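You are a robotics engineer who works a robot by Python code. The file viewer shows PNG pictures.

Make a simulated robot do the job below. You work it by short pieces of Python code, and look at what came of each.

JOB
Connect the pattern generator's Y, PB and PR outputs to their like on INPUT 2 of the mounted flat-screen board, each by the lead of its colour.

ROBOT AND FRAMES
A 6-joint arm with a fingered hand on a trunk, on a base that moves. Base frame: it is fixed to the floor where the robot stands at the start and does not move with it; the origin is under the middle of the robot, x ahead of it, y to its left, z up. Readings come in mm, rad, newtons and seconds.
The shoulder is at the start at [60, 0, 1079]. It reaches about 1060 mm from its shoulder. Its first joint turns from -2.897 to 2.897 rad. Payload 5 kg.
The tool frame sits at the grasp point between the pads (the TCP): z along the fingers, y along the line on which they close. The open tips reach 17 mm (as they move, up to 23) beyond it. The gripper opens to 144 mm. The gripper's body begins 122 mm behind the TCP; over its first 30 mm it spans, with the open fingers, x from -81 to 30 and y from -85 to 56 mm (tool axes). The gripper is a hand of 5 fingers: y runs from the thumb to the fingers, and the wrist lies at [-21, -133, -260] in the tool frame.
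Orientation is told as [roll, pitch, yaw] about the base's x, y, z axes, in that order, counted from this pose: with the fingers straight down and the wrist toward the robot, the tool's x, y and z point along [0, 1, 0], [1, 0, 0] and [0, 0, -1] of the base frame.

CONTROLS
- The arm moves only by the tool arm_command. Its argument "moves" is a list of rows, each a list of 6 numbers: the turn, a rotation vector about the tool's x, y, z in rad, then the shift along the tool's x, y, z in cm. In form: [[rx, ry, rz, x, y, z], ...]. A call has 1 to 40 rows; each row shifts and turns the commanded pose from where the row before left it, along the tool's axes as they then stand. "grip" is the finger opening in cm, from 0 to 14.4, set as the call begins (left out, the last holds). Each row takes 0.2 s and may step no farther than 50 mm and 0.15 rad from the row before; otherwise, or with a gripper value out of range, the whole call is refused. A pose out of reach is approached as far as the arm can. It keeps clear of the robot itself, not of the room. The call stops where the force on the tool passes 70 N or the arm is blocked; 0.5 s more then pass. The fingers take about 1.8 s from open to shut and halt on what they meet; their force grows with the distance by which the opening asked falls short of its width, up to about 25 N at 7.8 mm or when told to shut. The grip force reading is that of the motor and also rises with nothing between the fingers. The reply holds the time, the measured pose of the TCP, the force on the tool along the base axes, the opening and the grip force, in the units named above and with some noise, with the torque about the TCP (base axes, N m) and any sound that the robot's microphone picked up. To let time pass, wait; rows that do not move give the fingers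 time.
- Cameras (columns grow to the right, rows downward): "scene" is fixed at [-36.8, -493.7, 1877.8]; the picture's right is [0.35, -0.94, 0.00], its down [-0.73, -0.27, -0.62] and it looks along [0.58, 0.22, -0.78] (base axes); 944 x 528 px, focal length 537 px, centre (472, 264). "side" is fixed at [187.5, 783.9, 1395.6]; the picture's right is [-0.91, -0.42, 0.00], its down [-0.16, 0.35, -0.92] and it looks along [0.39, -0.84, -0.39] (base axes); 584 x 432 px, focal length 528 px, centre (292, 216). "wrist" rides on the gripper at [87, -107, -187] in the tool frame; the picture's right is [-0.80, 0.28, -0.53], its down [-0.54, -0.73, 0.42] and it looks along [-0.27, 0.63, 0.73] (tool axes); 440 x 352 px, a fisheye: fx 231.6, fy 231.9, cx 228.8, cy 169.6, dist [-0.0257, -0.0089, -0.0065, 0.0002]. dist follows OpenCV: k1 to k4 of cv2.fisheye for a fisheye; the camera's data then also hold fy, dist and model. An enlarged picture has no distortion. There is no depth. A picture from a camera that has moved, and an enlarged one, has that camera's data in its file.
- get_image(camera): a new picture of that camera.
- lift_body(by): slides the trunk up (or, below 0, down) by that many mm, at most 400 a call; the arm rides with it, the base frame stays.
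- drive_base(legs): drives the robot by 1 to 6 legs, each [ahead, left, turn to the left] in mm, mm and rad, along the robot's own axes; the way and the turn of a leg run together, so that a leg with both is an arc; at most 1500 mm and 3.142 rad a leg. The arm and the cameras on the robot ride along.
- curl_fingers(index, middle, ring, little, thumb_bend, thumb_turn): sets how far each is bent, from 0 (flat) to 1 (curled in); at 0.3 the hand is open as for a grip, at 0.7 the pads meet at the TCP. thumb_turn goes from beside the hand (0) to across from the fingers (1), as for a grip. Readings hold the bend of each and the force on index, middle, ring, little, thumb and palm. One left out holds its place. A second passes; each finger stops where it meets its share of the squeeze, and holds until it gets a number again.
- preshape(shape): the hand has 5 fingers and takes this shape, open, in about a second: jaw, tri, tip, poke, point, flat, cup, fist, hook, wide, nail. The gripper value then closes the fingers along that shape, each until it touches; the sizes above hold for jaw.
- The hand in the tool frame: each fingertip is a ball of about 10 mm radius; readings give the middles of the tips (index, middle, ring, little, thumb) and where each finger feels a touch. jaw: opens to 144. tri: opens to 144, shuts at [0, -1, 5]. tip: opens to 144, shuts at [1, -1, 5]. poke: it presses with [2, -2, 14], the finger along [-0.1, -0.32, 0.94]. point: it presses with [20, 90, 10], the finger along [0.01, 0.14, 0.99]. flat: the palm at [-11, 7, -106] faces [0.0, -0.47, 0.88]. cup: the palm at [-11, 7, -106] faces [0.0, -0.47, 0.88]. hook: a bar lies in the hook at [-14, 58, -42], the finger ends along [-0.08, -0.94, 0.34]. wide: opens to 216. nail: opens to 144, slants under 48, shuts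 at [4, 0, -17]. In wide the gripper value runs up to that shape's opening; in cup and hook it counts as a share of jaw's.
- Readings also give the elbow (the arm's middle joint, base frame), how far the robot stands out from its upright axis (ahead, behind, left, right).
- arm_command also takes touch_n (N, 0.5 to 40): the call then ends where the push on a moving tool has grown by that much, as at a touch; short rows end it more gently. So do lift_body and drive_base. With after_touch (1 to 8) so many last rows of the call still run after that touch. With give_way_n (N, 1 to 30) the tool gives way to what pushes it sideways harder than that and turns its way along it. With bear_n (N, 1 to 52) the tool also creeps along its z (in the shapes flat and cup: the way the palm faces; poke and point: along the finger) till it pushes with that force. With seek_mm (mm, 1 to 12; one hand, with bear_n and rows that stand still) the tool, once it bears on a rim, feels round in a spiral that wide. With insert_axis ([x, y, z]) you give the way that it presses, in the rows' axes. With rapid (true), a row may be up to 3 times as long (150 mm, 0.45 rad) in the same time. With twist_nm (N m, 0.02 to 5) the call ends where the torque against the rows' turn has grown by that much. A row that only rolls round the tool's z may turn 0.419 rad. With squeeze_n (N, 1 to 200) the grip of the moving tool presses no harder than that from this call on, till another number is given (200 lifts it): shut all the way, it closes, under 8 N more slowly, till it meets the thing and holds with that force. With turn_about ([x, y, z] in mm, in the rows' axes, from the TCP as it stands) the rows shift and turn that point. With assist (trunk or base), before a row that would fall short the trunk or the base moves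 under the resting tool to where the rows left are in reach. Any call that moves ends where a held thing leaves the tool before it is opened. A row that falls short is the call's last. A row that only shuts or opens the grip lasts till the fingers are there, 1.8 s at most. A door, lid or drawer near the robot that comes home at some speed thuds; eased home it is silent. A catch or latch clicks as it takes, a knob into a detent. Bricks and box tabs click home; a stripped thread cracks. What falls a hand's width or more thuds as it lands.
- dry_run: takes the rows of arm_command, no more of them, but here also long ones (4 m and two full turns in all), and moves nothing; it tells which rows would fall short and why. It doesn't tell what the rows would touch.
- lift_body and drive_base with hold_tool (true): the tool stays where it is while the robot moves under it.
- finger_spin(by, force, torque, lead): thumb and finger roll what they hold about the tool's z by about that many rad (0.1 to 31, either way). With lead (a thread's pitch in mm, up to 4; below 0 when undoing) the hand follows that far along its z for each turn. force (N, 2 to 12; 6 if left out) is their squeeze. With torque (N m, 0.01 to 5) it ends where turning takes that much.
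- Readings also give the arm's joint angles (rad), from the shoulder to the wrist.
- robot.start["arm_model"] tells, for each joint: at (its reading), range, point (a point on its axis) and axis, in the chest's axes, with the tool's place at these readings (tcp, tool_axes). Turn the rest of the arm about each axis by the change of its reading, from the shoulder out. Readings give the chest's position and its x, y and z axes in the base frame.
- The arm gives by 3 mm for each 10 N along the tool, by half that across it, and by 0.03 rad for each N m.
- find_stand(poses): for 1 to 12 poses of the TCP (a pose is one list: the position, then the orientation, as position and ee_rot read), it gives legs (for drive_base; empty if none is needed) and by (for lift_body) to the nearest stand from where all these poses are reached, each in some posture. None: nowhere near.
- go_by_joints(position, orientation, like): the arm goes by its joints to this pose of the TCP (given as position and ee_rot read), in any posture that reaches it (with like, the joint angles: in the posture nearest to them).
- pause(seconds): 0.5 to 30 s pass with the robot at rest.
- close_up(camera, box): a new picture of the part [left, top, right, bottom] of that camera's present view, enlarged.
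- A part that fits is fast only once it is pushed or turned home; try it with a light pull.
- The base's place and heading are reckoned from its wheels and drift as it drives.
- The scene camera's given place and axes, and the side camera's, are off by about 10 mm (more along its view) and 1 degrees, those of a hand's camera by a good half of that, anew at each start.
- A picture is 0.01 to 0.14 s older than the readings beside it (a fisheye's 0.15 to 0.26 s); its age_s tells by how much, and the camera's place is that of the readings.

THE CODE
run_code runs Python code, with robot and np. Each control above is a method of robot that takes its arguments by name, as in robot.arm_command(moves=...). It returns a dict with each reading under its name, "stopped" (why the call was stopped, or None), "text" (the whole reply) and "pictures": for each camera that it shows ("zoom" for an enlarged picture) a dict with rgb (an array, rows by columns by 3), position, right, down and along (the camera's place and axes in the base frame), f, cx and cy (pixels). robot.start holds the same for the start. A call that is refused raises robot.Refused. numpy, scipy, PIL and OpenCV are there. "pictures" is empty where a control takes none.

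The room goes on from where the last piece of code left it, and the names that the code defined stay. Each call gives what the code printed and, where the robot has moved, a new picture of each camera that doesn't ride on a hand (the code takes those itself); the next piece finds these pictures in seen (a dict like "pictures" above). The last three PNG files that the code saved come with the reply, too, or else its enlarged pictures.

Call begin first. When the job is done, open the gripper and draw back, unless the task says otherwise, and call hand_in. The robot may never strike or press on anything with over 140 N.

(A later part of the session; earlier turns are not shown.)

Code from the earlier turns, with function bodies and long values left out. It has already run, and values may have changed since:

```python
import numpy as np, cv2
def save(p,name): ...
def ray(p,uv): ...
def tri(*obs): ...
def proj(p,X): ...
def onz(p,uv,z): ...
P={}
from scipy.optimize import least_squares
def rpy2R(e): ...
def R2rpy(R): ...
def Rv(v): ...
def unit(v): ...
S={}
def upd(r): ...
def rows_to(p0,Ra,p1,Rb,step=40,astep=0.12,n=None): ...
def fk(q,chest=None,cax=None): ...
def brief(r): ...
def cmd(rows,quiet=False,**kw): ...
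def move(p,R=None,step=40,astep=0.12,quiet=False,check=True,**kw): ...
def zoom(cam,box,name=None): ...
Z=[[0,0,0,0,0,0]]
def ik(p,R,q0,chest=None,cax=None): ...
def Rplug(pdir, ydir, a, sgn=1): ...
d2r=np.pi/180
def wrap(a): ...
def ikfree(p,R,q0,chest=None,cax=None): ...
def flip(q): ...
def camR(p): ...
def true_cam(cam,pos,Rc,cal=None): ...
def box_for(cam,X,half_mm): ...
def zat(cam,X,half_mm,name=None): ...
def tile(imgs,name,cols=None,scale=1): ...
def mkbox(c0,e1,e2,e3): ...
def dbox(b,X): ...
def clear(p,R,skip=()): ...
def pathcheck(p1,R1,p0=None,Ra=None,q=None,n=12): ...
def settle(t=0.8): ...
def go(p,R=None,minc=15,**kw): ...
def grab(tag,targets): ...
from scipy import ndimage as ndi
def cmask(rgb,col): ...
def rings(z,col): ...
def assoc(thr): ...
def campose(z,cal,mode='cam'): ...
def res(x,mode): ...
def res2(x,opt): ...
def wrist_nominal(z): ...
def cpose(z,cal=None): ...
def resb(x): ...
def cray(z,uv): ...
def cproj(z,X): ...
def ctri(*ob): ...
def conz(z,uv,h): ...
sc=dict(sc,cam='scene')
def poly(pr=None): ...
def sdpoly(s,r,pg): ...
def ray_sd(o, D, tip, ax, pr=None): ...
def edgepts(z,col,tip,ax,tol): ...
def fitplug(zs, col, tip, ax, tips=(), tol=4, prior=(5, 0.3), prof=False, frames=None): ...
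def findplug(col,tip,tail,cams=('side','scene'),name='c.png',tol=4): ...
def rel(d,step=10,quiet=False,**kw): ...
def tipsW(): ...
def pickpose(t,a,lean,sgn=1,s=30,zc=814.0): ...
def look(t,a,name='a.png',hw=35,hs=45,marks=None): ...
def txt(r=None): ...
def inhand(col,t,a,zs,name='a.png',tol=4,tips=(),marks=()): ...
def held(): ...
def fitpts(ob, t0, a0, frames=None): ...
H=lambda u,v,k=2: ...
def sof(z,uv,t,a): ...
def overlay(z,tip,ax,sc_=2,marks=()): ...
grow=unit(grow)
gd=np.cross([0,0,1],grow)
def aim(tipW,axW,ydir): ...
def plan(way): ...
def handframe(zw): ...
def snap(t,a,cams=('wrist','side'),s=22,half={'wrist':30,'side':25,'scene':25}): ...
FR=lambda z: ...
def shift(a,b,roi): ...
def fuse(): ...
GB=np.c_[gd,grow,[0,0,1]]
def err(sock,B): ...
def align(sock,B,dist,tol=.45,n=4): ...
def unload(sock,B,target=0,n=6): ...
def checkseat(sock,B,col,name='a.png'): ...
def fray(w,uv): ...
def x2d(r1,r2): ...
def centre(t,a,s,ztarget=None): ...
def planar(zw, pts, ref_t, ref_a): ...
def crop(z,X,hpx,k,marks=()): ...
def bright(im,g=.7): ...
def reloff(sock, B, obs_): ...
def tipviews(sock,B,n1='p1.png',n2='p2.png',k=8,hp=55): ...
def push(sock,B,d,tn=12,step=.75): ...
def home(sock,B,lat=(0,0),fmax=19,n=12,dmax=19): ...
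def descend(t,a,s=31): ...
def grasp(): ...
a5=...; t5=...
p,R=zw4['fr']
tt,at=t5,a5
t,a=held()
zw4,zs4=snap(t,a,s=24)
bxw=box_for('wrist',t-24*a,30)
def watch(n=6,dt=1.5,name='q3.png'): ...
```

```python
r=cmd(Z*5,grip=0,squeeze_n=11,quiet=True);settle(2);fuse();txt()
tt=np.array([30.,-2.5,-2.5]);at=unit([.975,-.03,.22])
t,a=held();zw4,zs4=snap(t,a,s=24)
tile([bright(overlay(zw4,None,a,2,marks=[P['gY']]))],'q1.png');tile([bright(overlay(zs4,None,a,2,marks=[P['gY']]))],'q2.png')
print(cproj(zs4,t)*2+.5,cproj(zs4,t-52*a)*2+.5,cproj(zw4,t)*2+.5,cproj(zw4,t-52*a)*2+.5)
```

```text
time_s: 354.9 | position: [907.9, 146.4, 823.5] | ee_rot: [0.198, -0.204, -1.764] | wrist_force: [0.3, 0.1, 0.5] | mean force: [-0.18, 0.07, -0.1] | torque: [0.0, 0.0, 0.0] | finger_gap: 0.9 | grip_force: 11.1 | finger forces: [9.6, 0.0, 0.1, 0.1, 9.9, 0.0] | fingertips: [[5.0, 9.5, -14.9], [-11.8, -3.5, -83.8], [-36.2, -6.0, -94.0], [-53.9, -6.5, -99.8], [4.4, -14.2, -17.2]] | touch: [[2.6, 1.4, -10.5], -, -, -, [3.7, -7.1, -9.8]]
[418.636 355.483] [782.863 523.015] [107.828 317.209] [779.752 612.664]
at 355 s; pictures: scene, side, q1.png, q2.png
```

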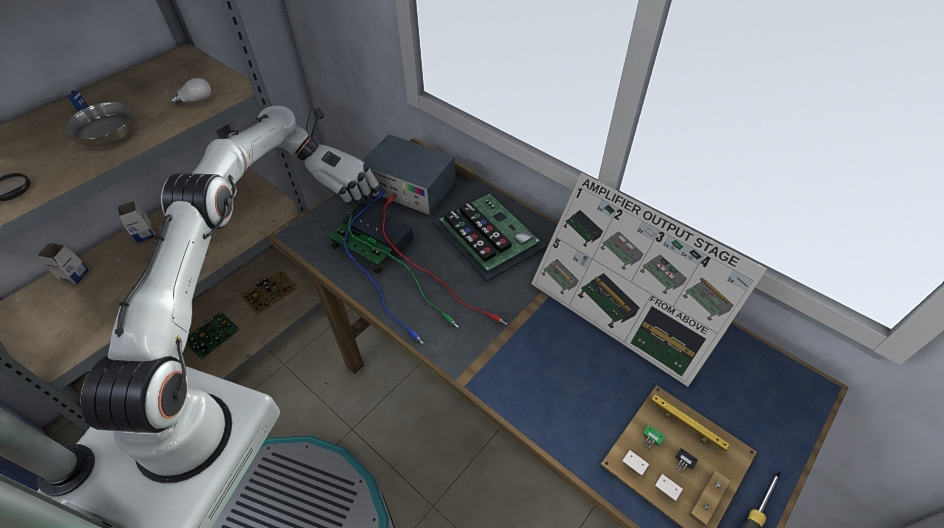

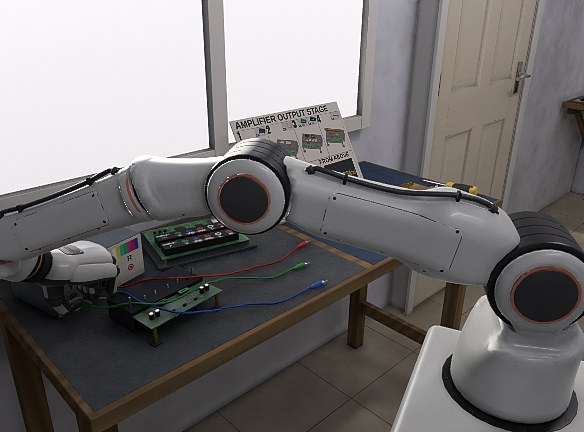

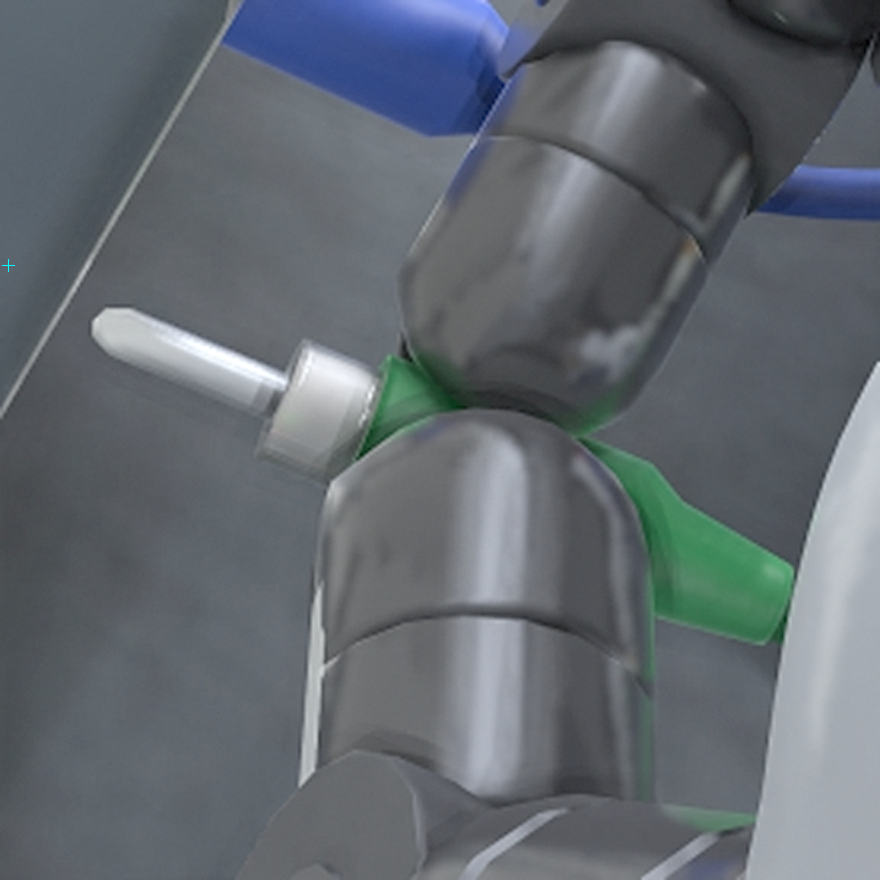

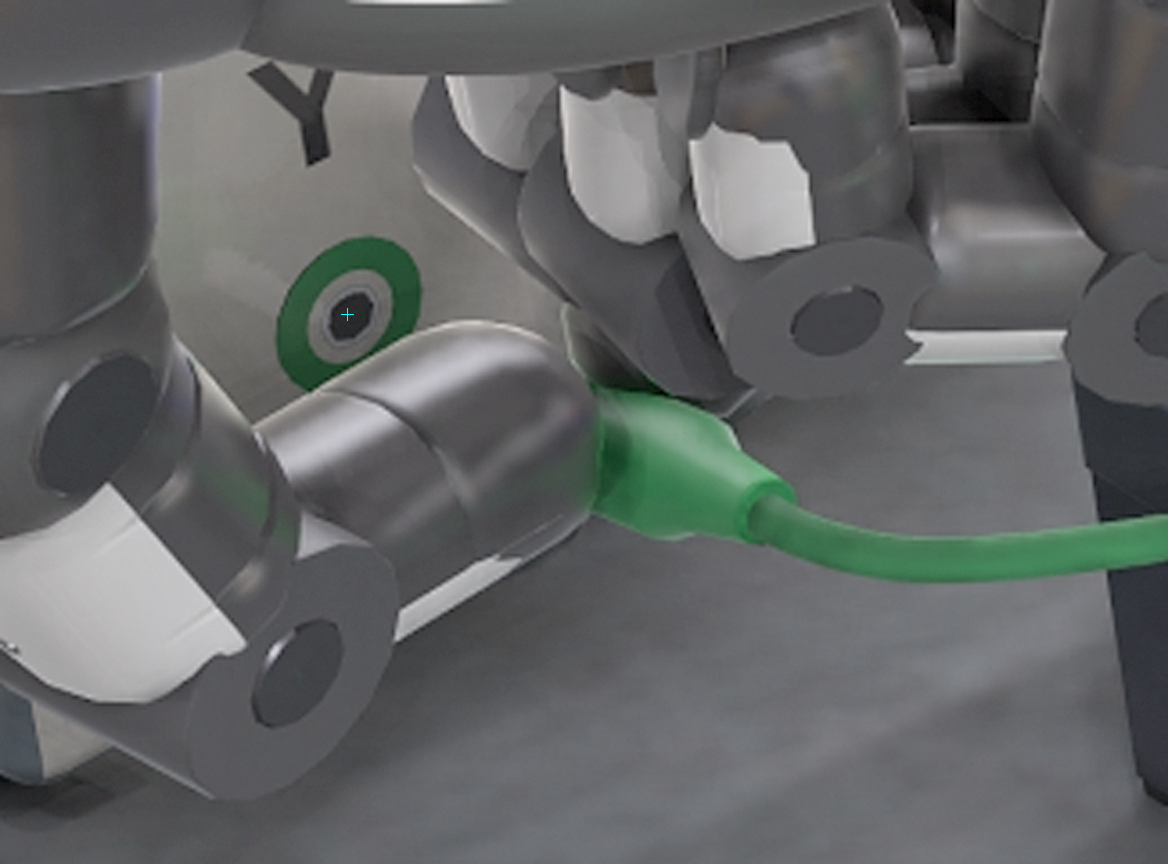

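```python
def fitgrip(ob,t0,a0,wg=.6):
    ft=np.array(S['r']['fingertips']);m=(ft[0]+ft[4])/2
    a0=unit(a0);e1=unit(np.cross(a0,[.3,.2,.9]));e2=np.cross(a0,e1)
    def un(x): return t0+x[:3],unit(a0+x[3]*e1+x[4]*e2)
    def f(x):
        t,a=un(x);out=[]
        for z,uv,s in ob:
            o,d=cray(z,uv);p,R=z['fr'];o=R.T@(o-p);d=R.T@d;w=1 if z['cam']=='wrist' else .5
            out+=[w*(t-o)@unit(np.cross(d,a))] if s is None else list(w*np.cross(t-s*a-o,d))
        g=t+a*((m-t)@a);out.append(wg*(g[1]-m[1]-.5))
        return np.array(out)
    s=least_squares(f,np.zeros(5));print('rms',round(np.sqrt(np.mean(s.fun**2)),2));t,a=un(s.x);print(t,a,'grip s',(t-m)@a,t+a*((m-t)@a));return t,a
obs6=[(zw4,H(93,323),0),(zw4,H(281,399),None),(zw4,H(780,606),52),(zs4,H(765-4,510-2),52)]
p,R=zw4['fr']
for wg in [.01,.6]:
    t6,a6=fitgrip(obs6,tt,at,wg);print('  rel',(p+R@t6-P['gY'])@GB,(R@a6)@GB)
tile([bright(overlay(zw4,p+R@t6,R@a6,1.6)),bright(overlay(zs4,p+R@t6,R@a6,1.6))],'q3.png')
```

```text
rms 0.03
[30.421 -2.859 -1.245] [ 0.961 -0.023  0.276] grip s 28.813921460964927 [ 2.736 -2.195 -9.203]
  rel [-7.19   1.1   -3.178] [ 0.996  0.036 -0.084]
rms 0.03
[30.041 -2.099  0.081] [ 0.953 -0.008  0.302] grip s 29.02395613251067 [ 2.371 -1.854 -8.674]
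  rel [-7.343  2.117 -4.37 ] [ 0.993  0.055 -0.107]
at 355 s; pictures: q3.png
```

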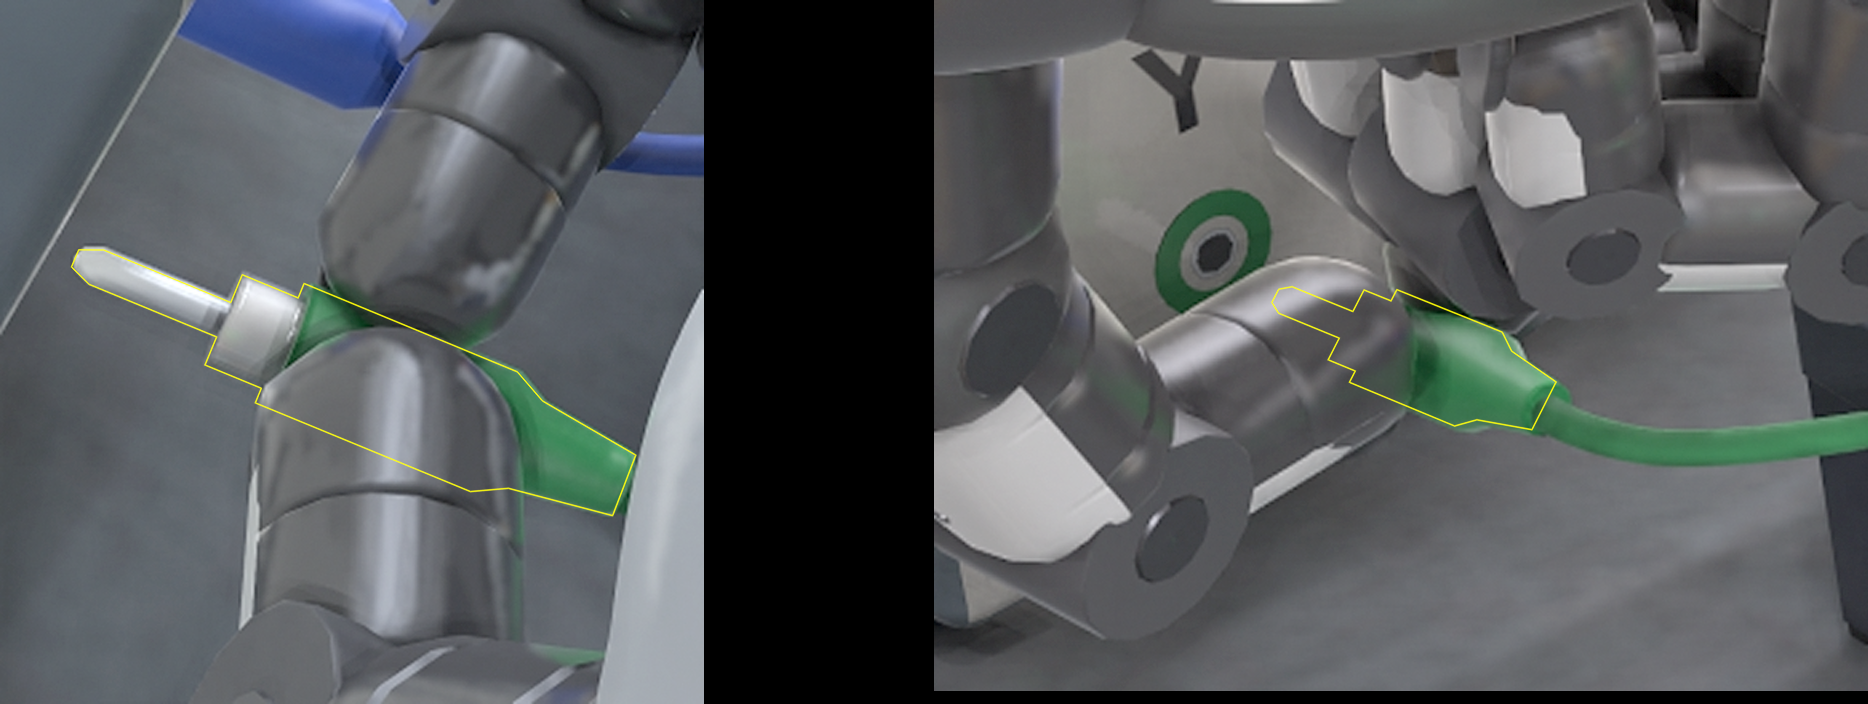

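```python
tt,at=fitgrip(obs6,tt,at,.05)
yd2=grow*np.cos(15*d2r)+np.array([0,0,np.sin(15*d2r)])
pg,Rg=aim(P['gY']-3.5*gd,unit(GB@[1,0,-.01]),yd2);print(pathcheck(pg,Rg))
r=move(pg,Rg,step=1.5,astep=.015,touch_n=3);settle(.8);fuse();txt();err('gY',GB)
zw5,zs5,zs5f=tipviews('gY',GB,n1='q1.png')
t,a=held();look(t,a,name='q2.png',marks=[P['gY']],hs=30);
```

```text
rms 0.03
[30.209 -2.43  -0.495] [ 0.957 -0.015  0.291] grip s 28.927118119540477 [ 2.534 -2.002 -8.901]
((2.0, 'sink', 'rpip'), array([-0.3 ,  1.16,  0.  ,  0.89, -1.46,  1.71,  1.89]), 'min|q6|', 1.71, 'inlim', True, np.float64(0.0))
t 356.9 stop None p [913.2 145.2 826.9] rpy [ 0.285 -0.266 -1.733] F [ 1.  -0.7 -0.3] T [ 0.02 -0.02  0.02] gap 0.9 gf 10.6 ff [9.5, 0.0, 0.1, 0.0, 10.0, 0.1]
time_s: 357.7 | position: [913.1, 145.1, 826.9] | ee_rot: [0.285, -0.266, -1.735] | wrist_force: [0.3, 0.3, -1.3] | mean force: [-0.03, -0.07, 0.38] | torque: [0.07, -0.05, 0.01] | finger_gap: 0.9 | grip_force: 10.7 | finger forces: [9.6, 0.0, 0.0, 0.0, 9.9, 0.1] | fingertips: [[5.0, 9.5, -14.9], [-11.8, -3.5, -83.8], [-36.2, -6.0, -94.0], [-53.9, -6.5, -99.8], [4.4, -14.2, -17.2]] | touch: [[1.9, 1.8, -9.6], -, -, -, [4.3, -6.7, -10.2]]
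tip rel [-3.05  1.06  0.64] axis [ 1.     0.002 -0.013]
pred wrist sock [321.387 412.225] tip [369.172 413.166]  side sock [387.771 414.426] tip [509.448 409.565]
at 358 s; pictures: scene, side, q1.png, q2.png
```

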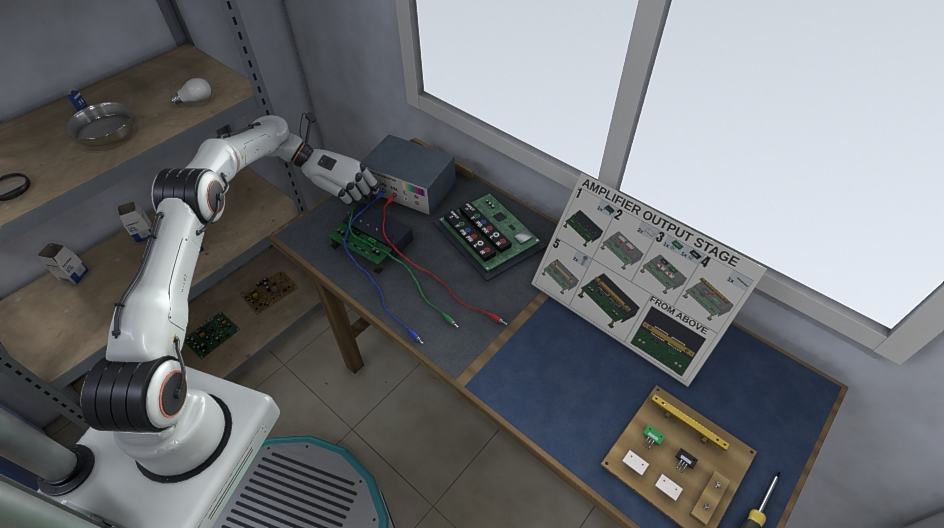

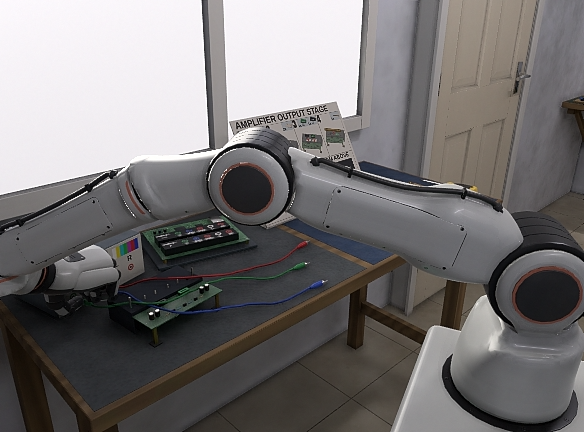

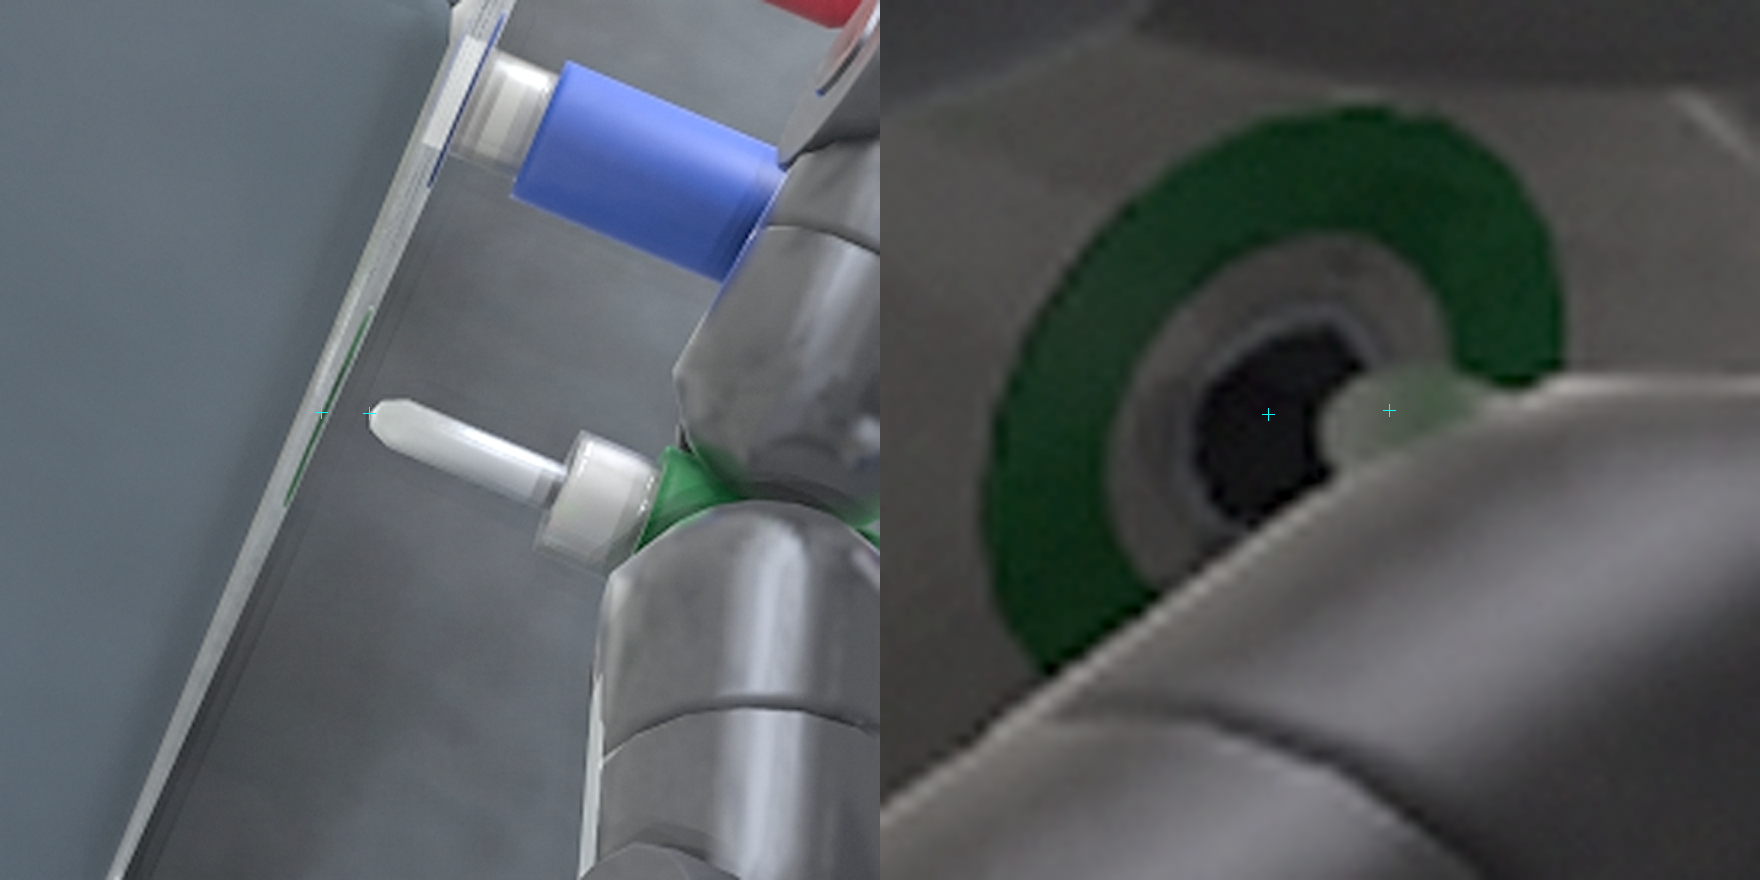

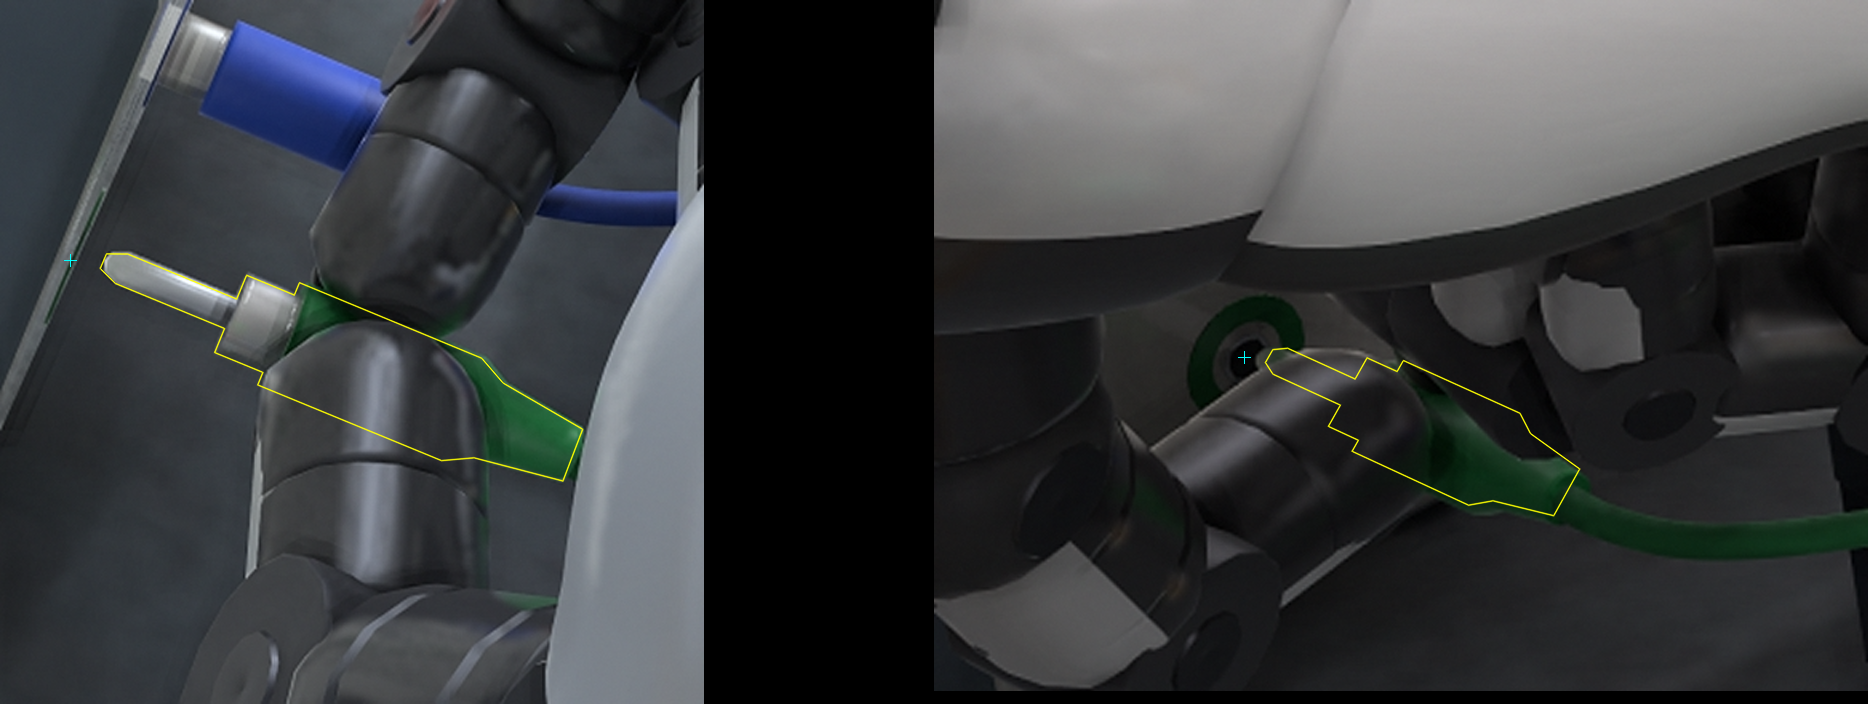

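```python
d=reloff('gY',GB,[(zw5,H(372,416),H(329,407)),(zs5,H(465,425,8),H(401,424,8))])
p,R=zw5['fr'];tt=R.T@(P['gY']+GB@d-p)
r=rel(GB@[.7,-d[1],-d[2]],step=1,quiet=True,touch_n=3)
r=rel(gd*8,step=.6,touch_n=3,quiet=True);print(r['stopped']);settle(.6);fuse();txt();err('gY',GB)
t,a=held();look(t,a,name='q3.png',marks=[P['gY']],hs=30);
```

```text
offset [-2.97 -0.3   1.15] res [ 0.   -0.01 -0.    0.01]
stopped in row 14: the force on the tool changed by as much as was asked; the commanded pose now lies on the row's line, as far along as the tool got
time_s: 362.4 | position: [919.6, 142.5, 824.5] | ee_rot: [0.288, -0.266, -1.735] | wrist_force: [-0.9, -0.6, 0.1] | mean force: [-1.63, -0.39, 0.05] | torque: [0.03, -0.02, 0.02] | finger_gap: 0.9 | grip_force: 11.6 | finger forces: [10.3, 0.0, 0.0, 0.1, 10.8, 0.1] | fingertips: [[5.0, 9.5, -14.9], [-11.8, -3.5, -83.8], [-36.2, -6.0, -94.0], [-53.9, -6.5, -99.8], [2.9, -13.8, -18.2]] | touch: [[2.0, 3.0, -11.4], -, -, -, [2.8, -6.5, -9.8]]
tip rel [ 4.29  0.58 -0.76] axis [ 1.     0.001 -0.012]
at 362 s; pictures: scene, side, q3.png
```

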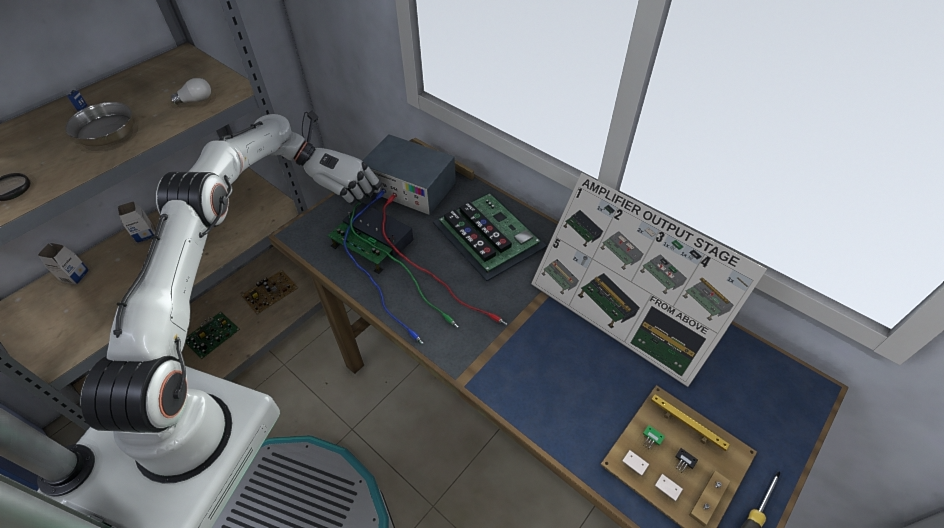

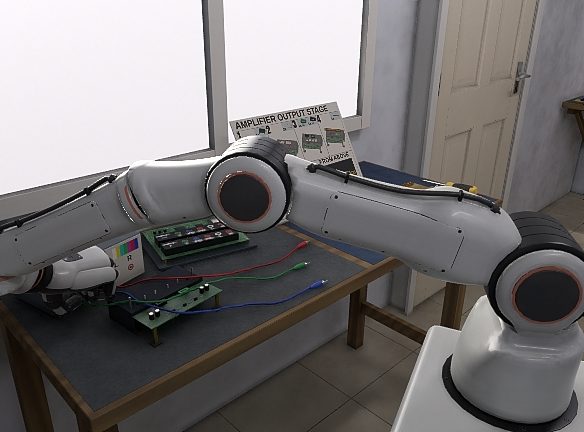

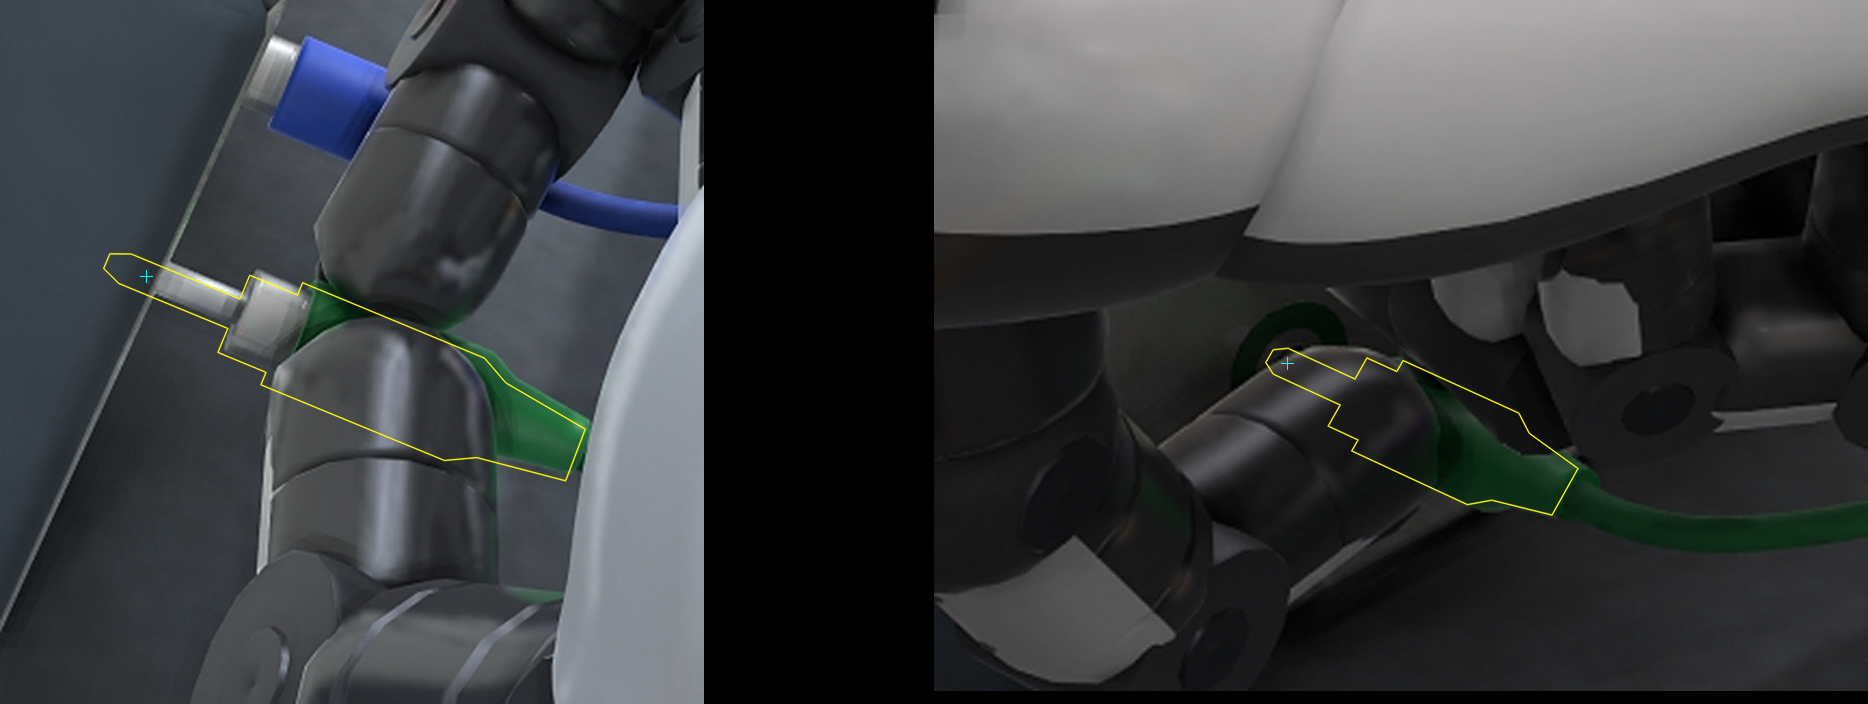

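```python
e,F,snd=push('gY',GB,[2,0,.2],tn=6);e,F,snd=push('gY',GB,[1.5]+list(np.clip(F[1:]*.2,-.6,.6)),tn=6)
r=cmd(Z*8,grip=0,squeeze_n=21,quiet=True);txt()
print(home('gY',GB,(0,0),n=7,dmax=17))
t,a=held();look(t,a,name='q4.png',marks=[P['gY']],hs=30);txt()
```

```text
done [] tip [ 5.64 -0.83 -0.58] F [-3.7 -0.1  0.3] T [0.0, -0.04, 0.02] ff [10.7, 0.1, 0.0, 0.1, 10.9, 0.1] touch [[1.5, 2.1, -8.6], None, None, None, [0.9, -6.1, -10.3]]
done [] tip [ 7.53 -0.51 -0.5 ] F [-3.1  0.1  0.9] T [0.01, -0.06, -0.01] ff [10.8, 0.1, 0.1, 0.0, 11.3, 0.0] touch [[0.2, 1.7, -9.7], None, None, None, [1.3, -6.7, -11.9]]
time_s: 367.0 | position: [923.1, 142.9, 824.9] | ee_rot: [0.286, -0.268, -1.738] | wrist_force: [-0.7, -0.9, 0.0] | mean force: [-2.11, -0.88, 0.0] | torque: [0.02, 0.01, -0.11] | finger_gap: 0.0 | grip_force: 20.8 | finger forces: [20.1, 0.1, 0.2, 0.1, 20.3, 0.0] | fingertips: [[8.2, 8.9, -13.8], [-11.5, -2.7, -82.7], [-34.8, -6.1, -93.3], [-52.3, -8.1, -100.3], [3.0, -13.8, -17.9]] | touch: [[7.9, 3.2, -7.7], -, -, -, [2.0, -5.8, -9.5]]
done [] tip [ 8.72  0.31 -0.22] F [-5.2  1.6  0.6] T [0.06, -0.03, -0.06] ff [20.0, 0.0, 0.2, 0.0, 20.6, 0.0] touch [[6.7, 3.3, -8.8], None, None, None, [1.9, -5.3, -9.3]]
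done [] tip [ 9.07  0.95 -0.47] F [-10.9   1.    2.1] T [0.0, -0.12, -0.01] ff [20.2, 0.1, 0.0, 0.0, 21.4, 0.1] touch [[7.0, 2.7, -7.3], None, None, None, [2.5, -6.9, -10.4]]
done [] tip [10.11  0.05 -0.89] F [-14.7   0.4   1.4] T [-0.02, -0.11, 0.01] ff [20.2, 0.0, 0.1, 0.1, 22.2, 0.1] touch [[7.3, 3.3, -7.9], None, None, None, [4.0, -6.2, -10.7]]
done [] tip [12.77 -0.13 -0.43] F [-14.1   0.2   0.8] T [0.01, -0.13, -0.03] ff [20.5, 0.0, 0.1, 0.0, 21.8, 0.0] touch [[9.0, 3.3, -8.0], None, None, None, [4.2, -5.5, -9.7]]
done ['heard: snap'] tip [15.69 -0.64 -1.15] F [-11.5  -0.1   0.7] T [0.02, -0.08, 0.0] ff [20.5, 0.0, 0.0, 0.1, 21.8, 0.1] touch [[9.6, 2.8, -8.0], None, None, None, [5.3, -6.2, -10.1]]
True
time_s: 374.6 | position: [931.2, 142.4, 823.6] | ee_rot: [0.286, -0.266, -1.741] | wrist_force: [-10.8, 2.0, 0.8] | mean force: [-11.39, 1.88, 0.69] | torque: [0.02, -0.08, 0.0] | finger_gap: 0.0 | grip_force: 21.0 | finger forces: [20.5, 0.0, 0.0, 0.1, 21.8, 0.1] | fingertips: [[7.1, 9.1, -15.0], [-11.5, -2.7, -82.7], [-34.8, -6.1, -93.3], [-52.3, -8.1, -100.3], [5.3, -14.6, -18.1]] | touch: [[9.6, 2.8, -8.0], -, -, -, [5.3, -6.2, -10.1]]
at 375 s; pictures: scene, side, q4.png
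```

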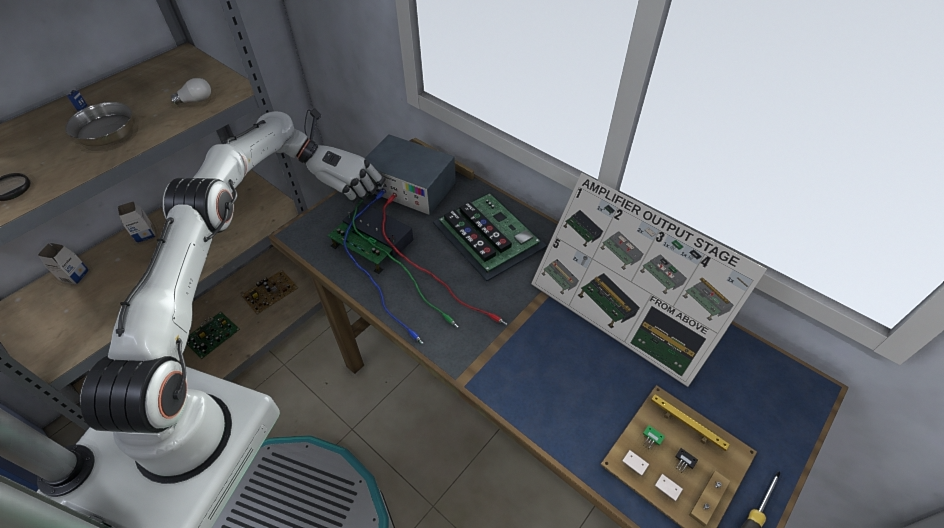

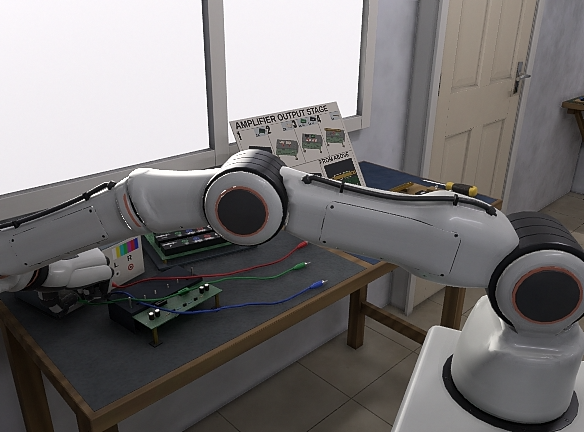

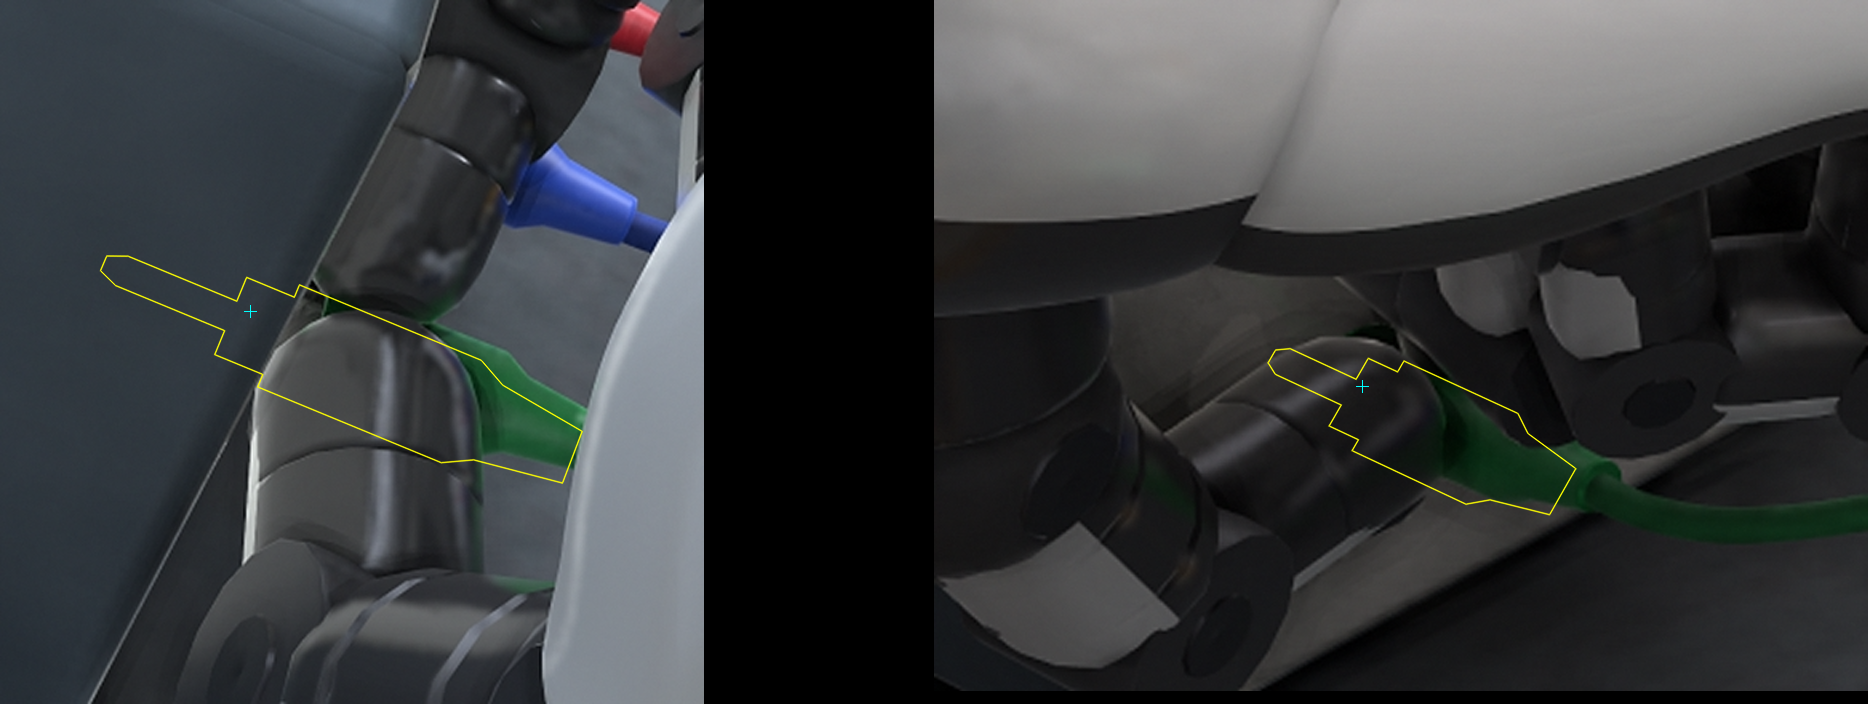

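```python
push('gY',GB,[1.0,0,0],tn=5)
unload('gY',GB,2.5);unload('gY',GB,0)
r=cmd(Z*3,grip=0,squeeze_n=6,quiet=True)
r=cmd(Z*5,grip=1.7,quiet=True);settle(.5);txt()
up=unit(np.cross(gd,yd2)*-1)
r=rel(up*25-3*gd,step=3,touch_n=3);fuse()
if not r['stopped']:
    go(S['p']+[0,0,60]-25*gd,minc=0,step=15)
    go([780,50,950],rpy2R([.1,.3,-1.0]),step=25,astep=.1);fuse()
    t=P['gY']+13.5*gd
    zw=zat('wrist',P['gPB']-15*gd,60);zs=zat('side',P['gPB']-15*gd,36)
    tile([overlay(zw,t,gd,1.6),overlay(zs,t,gd,1.6)],'seat3.png')
```

```text
done [] tip [16.14 -0.67 -1.39] F [-12.6   0.1   1.4] T [0.01, -0.15, 0.01] ff [20.7, 0.0, 0.0, 0.0, 21.9, 0.1] touch [[8.6, 2.6, -8.0], None, None, None, [5.4, -6.4, -10.1]]
F [-13.   -0.1   1.8]
F [-4.6 -1.9 -0.7]
F [-0.3 -2.3 -2.3]
F [ 0.1 -0.5 -2.5]
F [ 2.4 -0.2 -0.8]
F [ 2.6 -0.4 -0.8]
F [ 2.5 -0.2 -0.4]
F [0.8 0.6 0.3]
time_s: 387.2 | position: [929.8, 141.8, 824.5] | ee_rot: [0.286, -0.266, -1.736] | wrist_force: [0.3, 0.1, -0.5] | mean force: [-0.04, -0.3, -0.18] | torque: [0.01, 0.0, 0.02] | finger_gap: 18.0 | grip_force: 0.0 | finger forces: [0.0, 0.1, 0.1, 0.1, 0.1, 0.1] | fingertips: [[4.5, 19.8, -15.0], [-12.1, -6.5, -67.7], [-35.4, -10.3, -79.1], [-51.4, -12.4, -88.4], [3.5, -20.3, -17.8]]
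t 389.4 stop None p [928.8 149.1 849.7] rpy [ 0.286 -0.264 -1.737] F [ 0.2  0.  -0.2] T [0.   0.04 0.  ] gap 18.0 gf 0.1 ff [0.0, 0.1, 0.1, 0.0, 0.0, 0.1]
t 391.7 stop None p [903.9 152.1 909.6] rpy [ 0.287 -0.266 -1.737] F [1.2 0.  0.3] T [-0.03 -0.01  0.03] gap 18.0 gf 0.0 ff [0.0, 0.0, 0.1, 0.0, 0.0, 0.0]
t 395.7 stop None p [781.   52.4 949.1] rpy [ 0.099  0.301 -0.999] F [-0.5 -0.4 -0.2] T [-0.03 -0.02 -0.02] gap 17.9 gf 0.2 ff [0.1, 0.0, 0.1, 0.0, 0.0, 0.0]
at 396 s; pictures: scene, side, seat3.png
```

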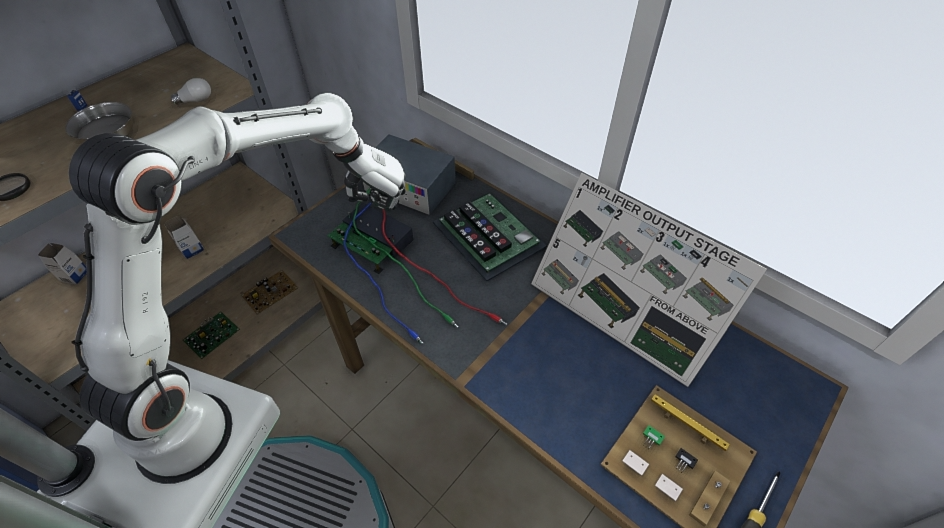

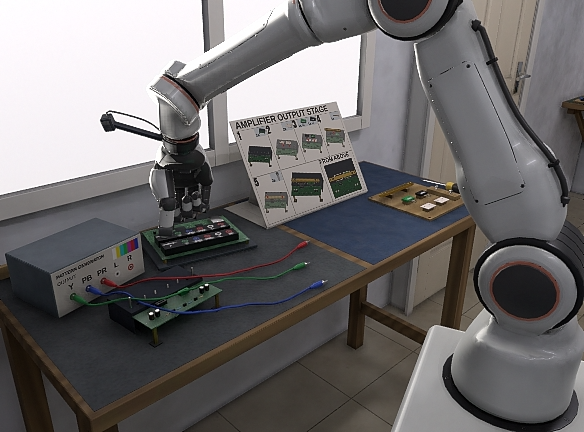

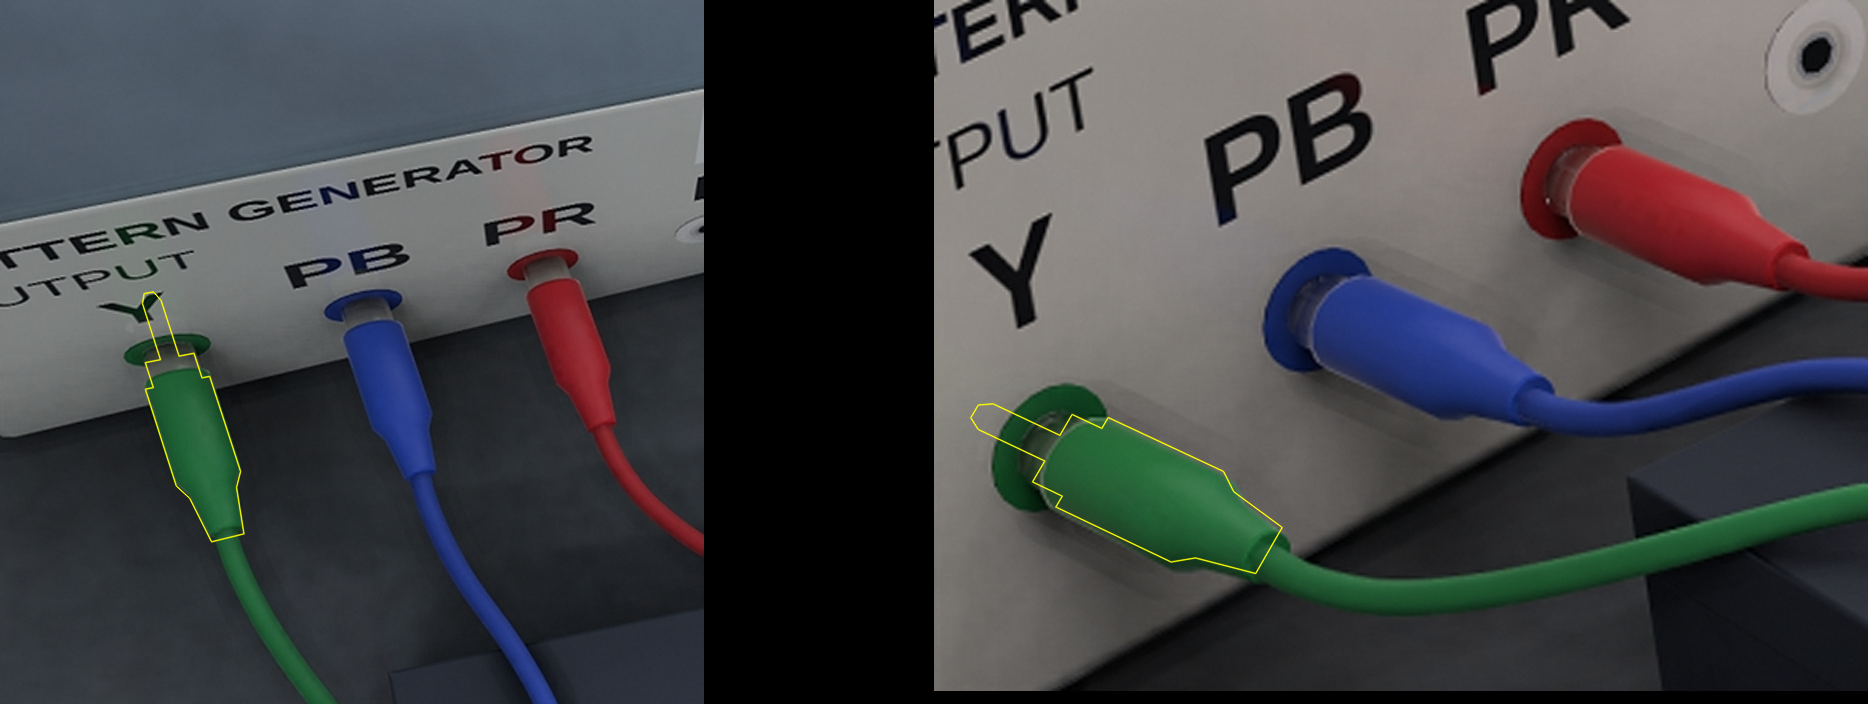

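```python
def blobpose(col,seed_scene,name):
    # rough pose from the thick coloured body in a scene zoom, then the silhouette fit
    X=conz(sc,seed_scene,805.5);z=zat('scene',X,55)
    m=cmask(z['rgb'],col)>{'g':.12,'b':.22,'r':.18}[col];pxmm=z['f']/np.linalg.norm(X-cpose(z)[0])
    dt=ndi.distance_transform_edt(m)/pxmm;lab,n=ndi.label(dt>2.9);c0=cproj(z,X)
    cs=[(np.linalg.norm(np.array(ndi.center_of_mass(lab==i))[::-1]-c0),i) for i in range(1,n+1) if (lab==i).sum()>150];i=min(cs)[1]
    v,u=np.nonzero(lab==i);W=np.array([conz(z,(a,b),805.5) for a,b in zip(u[::5],v[::5])]);c=W.mean(0);a=np.linalg.svd(W-c)[2][0]
    mm=m&(ndi.distance_transform_edt(lab!=i)/pxmm<22);v,u=np.nonzero(mm);W2=np.array([conz(z,(a_,b),805.5) for a_,b in zip(u[::9],v[::9])])
    if (W2.mean(0)-c)@a>0:a=-a
    return findplug(col,c+31*a,c-21*a,name=name,tol=6)
B={}
for col,uv in dict(g=(449,319),b=(413,335),r=(495,317)).items():
    B[col]=blobpose(col,uv,'fb_%s.png'%col);print(col,B[col])
za=zat('side',[780,60,850],95);zb=zat('wrist',[780,70,845],110)
tile([bright(cv2.resize(za['rgb'],None,fx=1.7,fy=1.7)),bright(cv2.resize(zb['rgb'],None,fx=1.7,fy=1.7))],'amp.png')
```

```text
g (array([ 599.941, -232.387,  804.648]), array([-0.452, -0.892, -0.004]))
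b (array([ 533.198, -172.152,  804.661]), array([-0.447, -0.895, -0.006]))
r (array([ 644.344, -337.907,  804.245]), array([-0.261, -0.965, -0.01 ]))
at 396 s; pictures: fb_b.png, fb_r.png, amp.png
```

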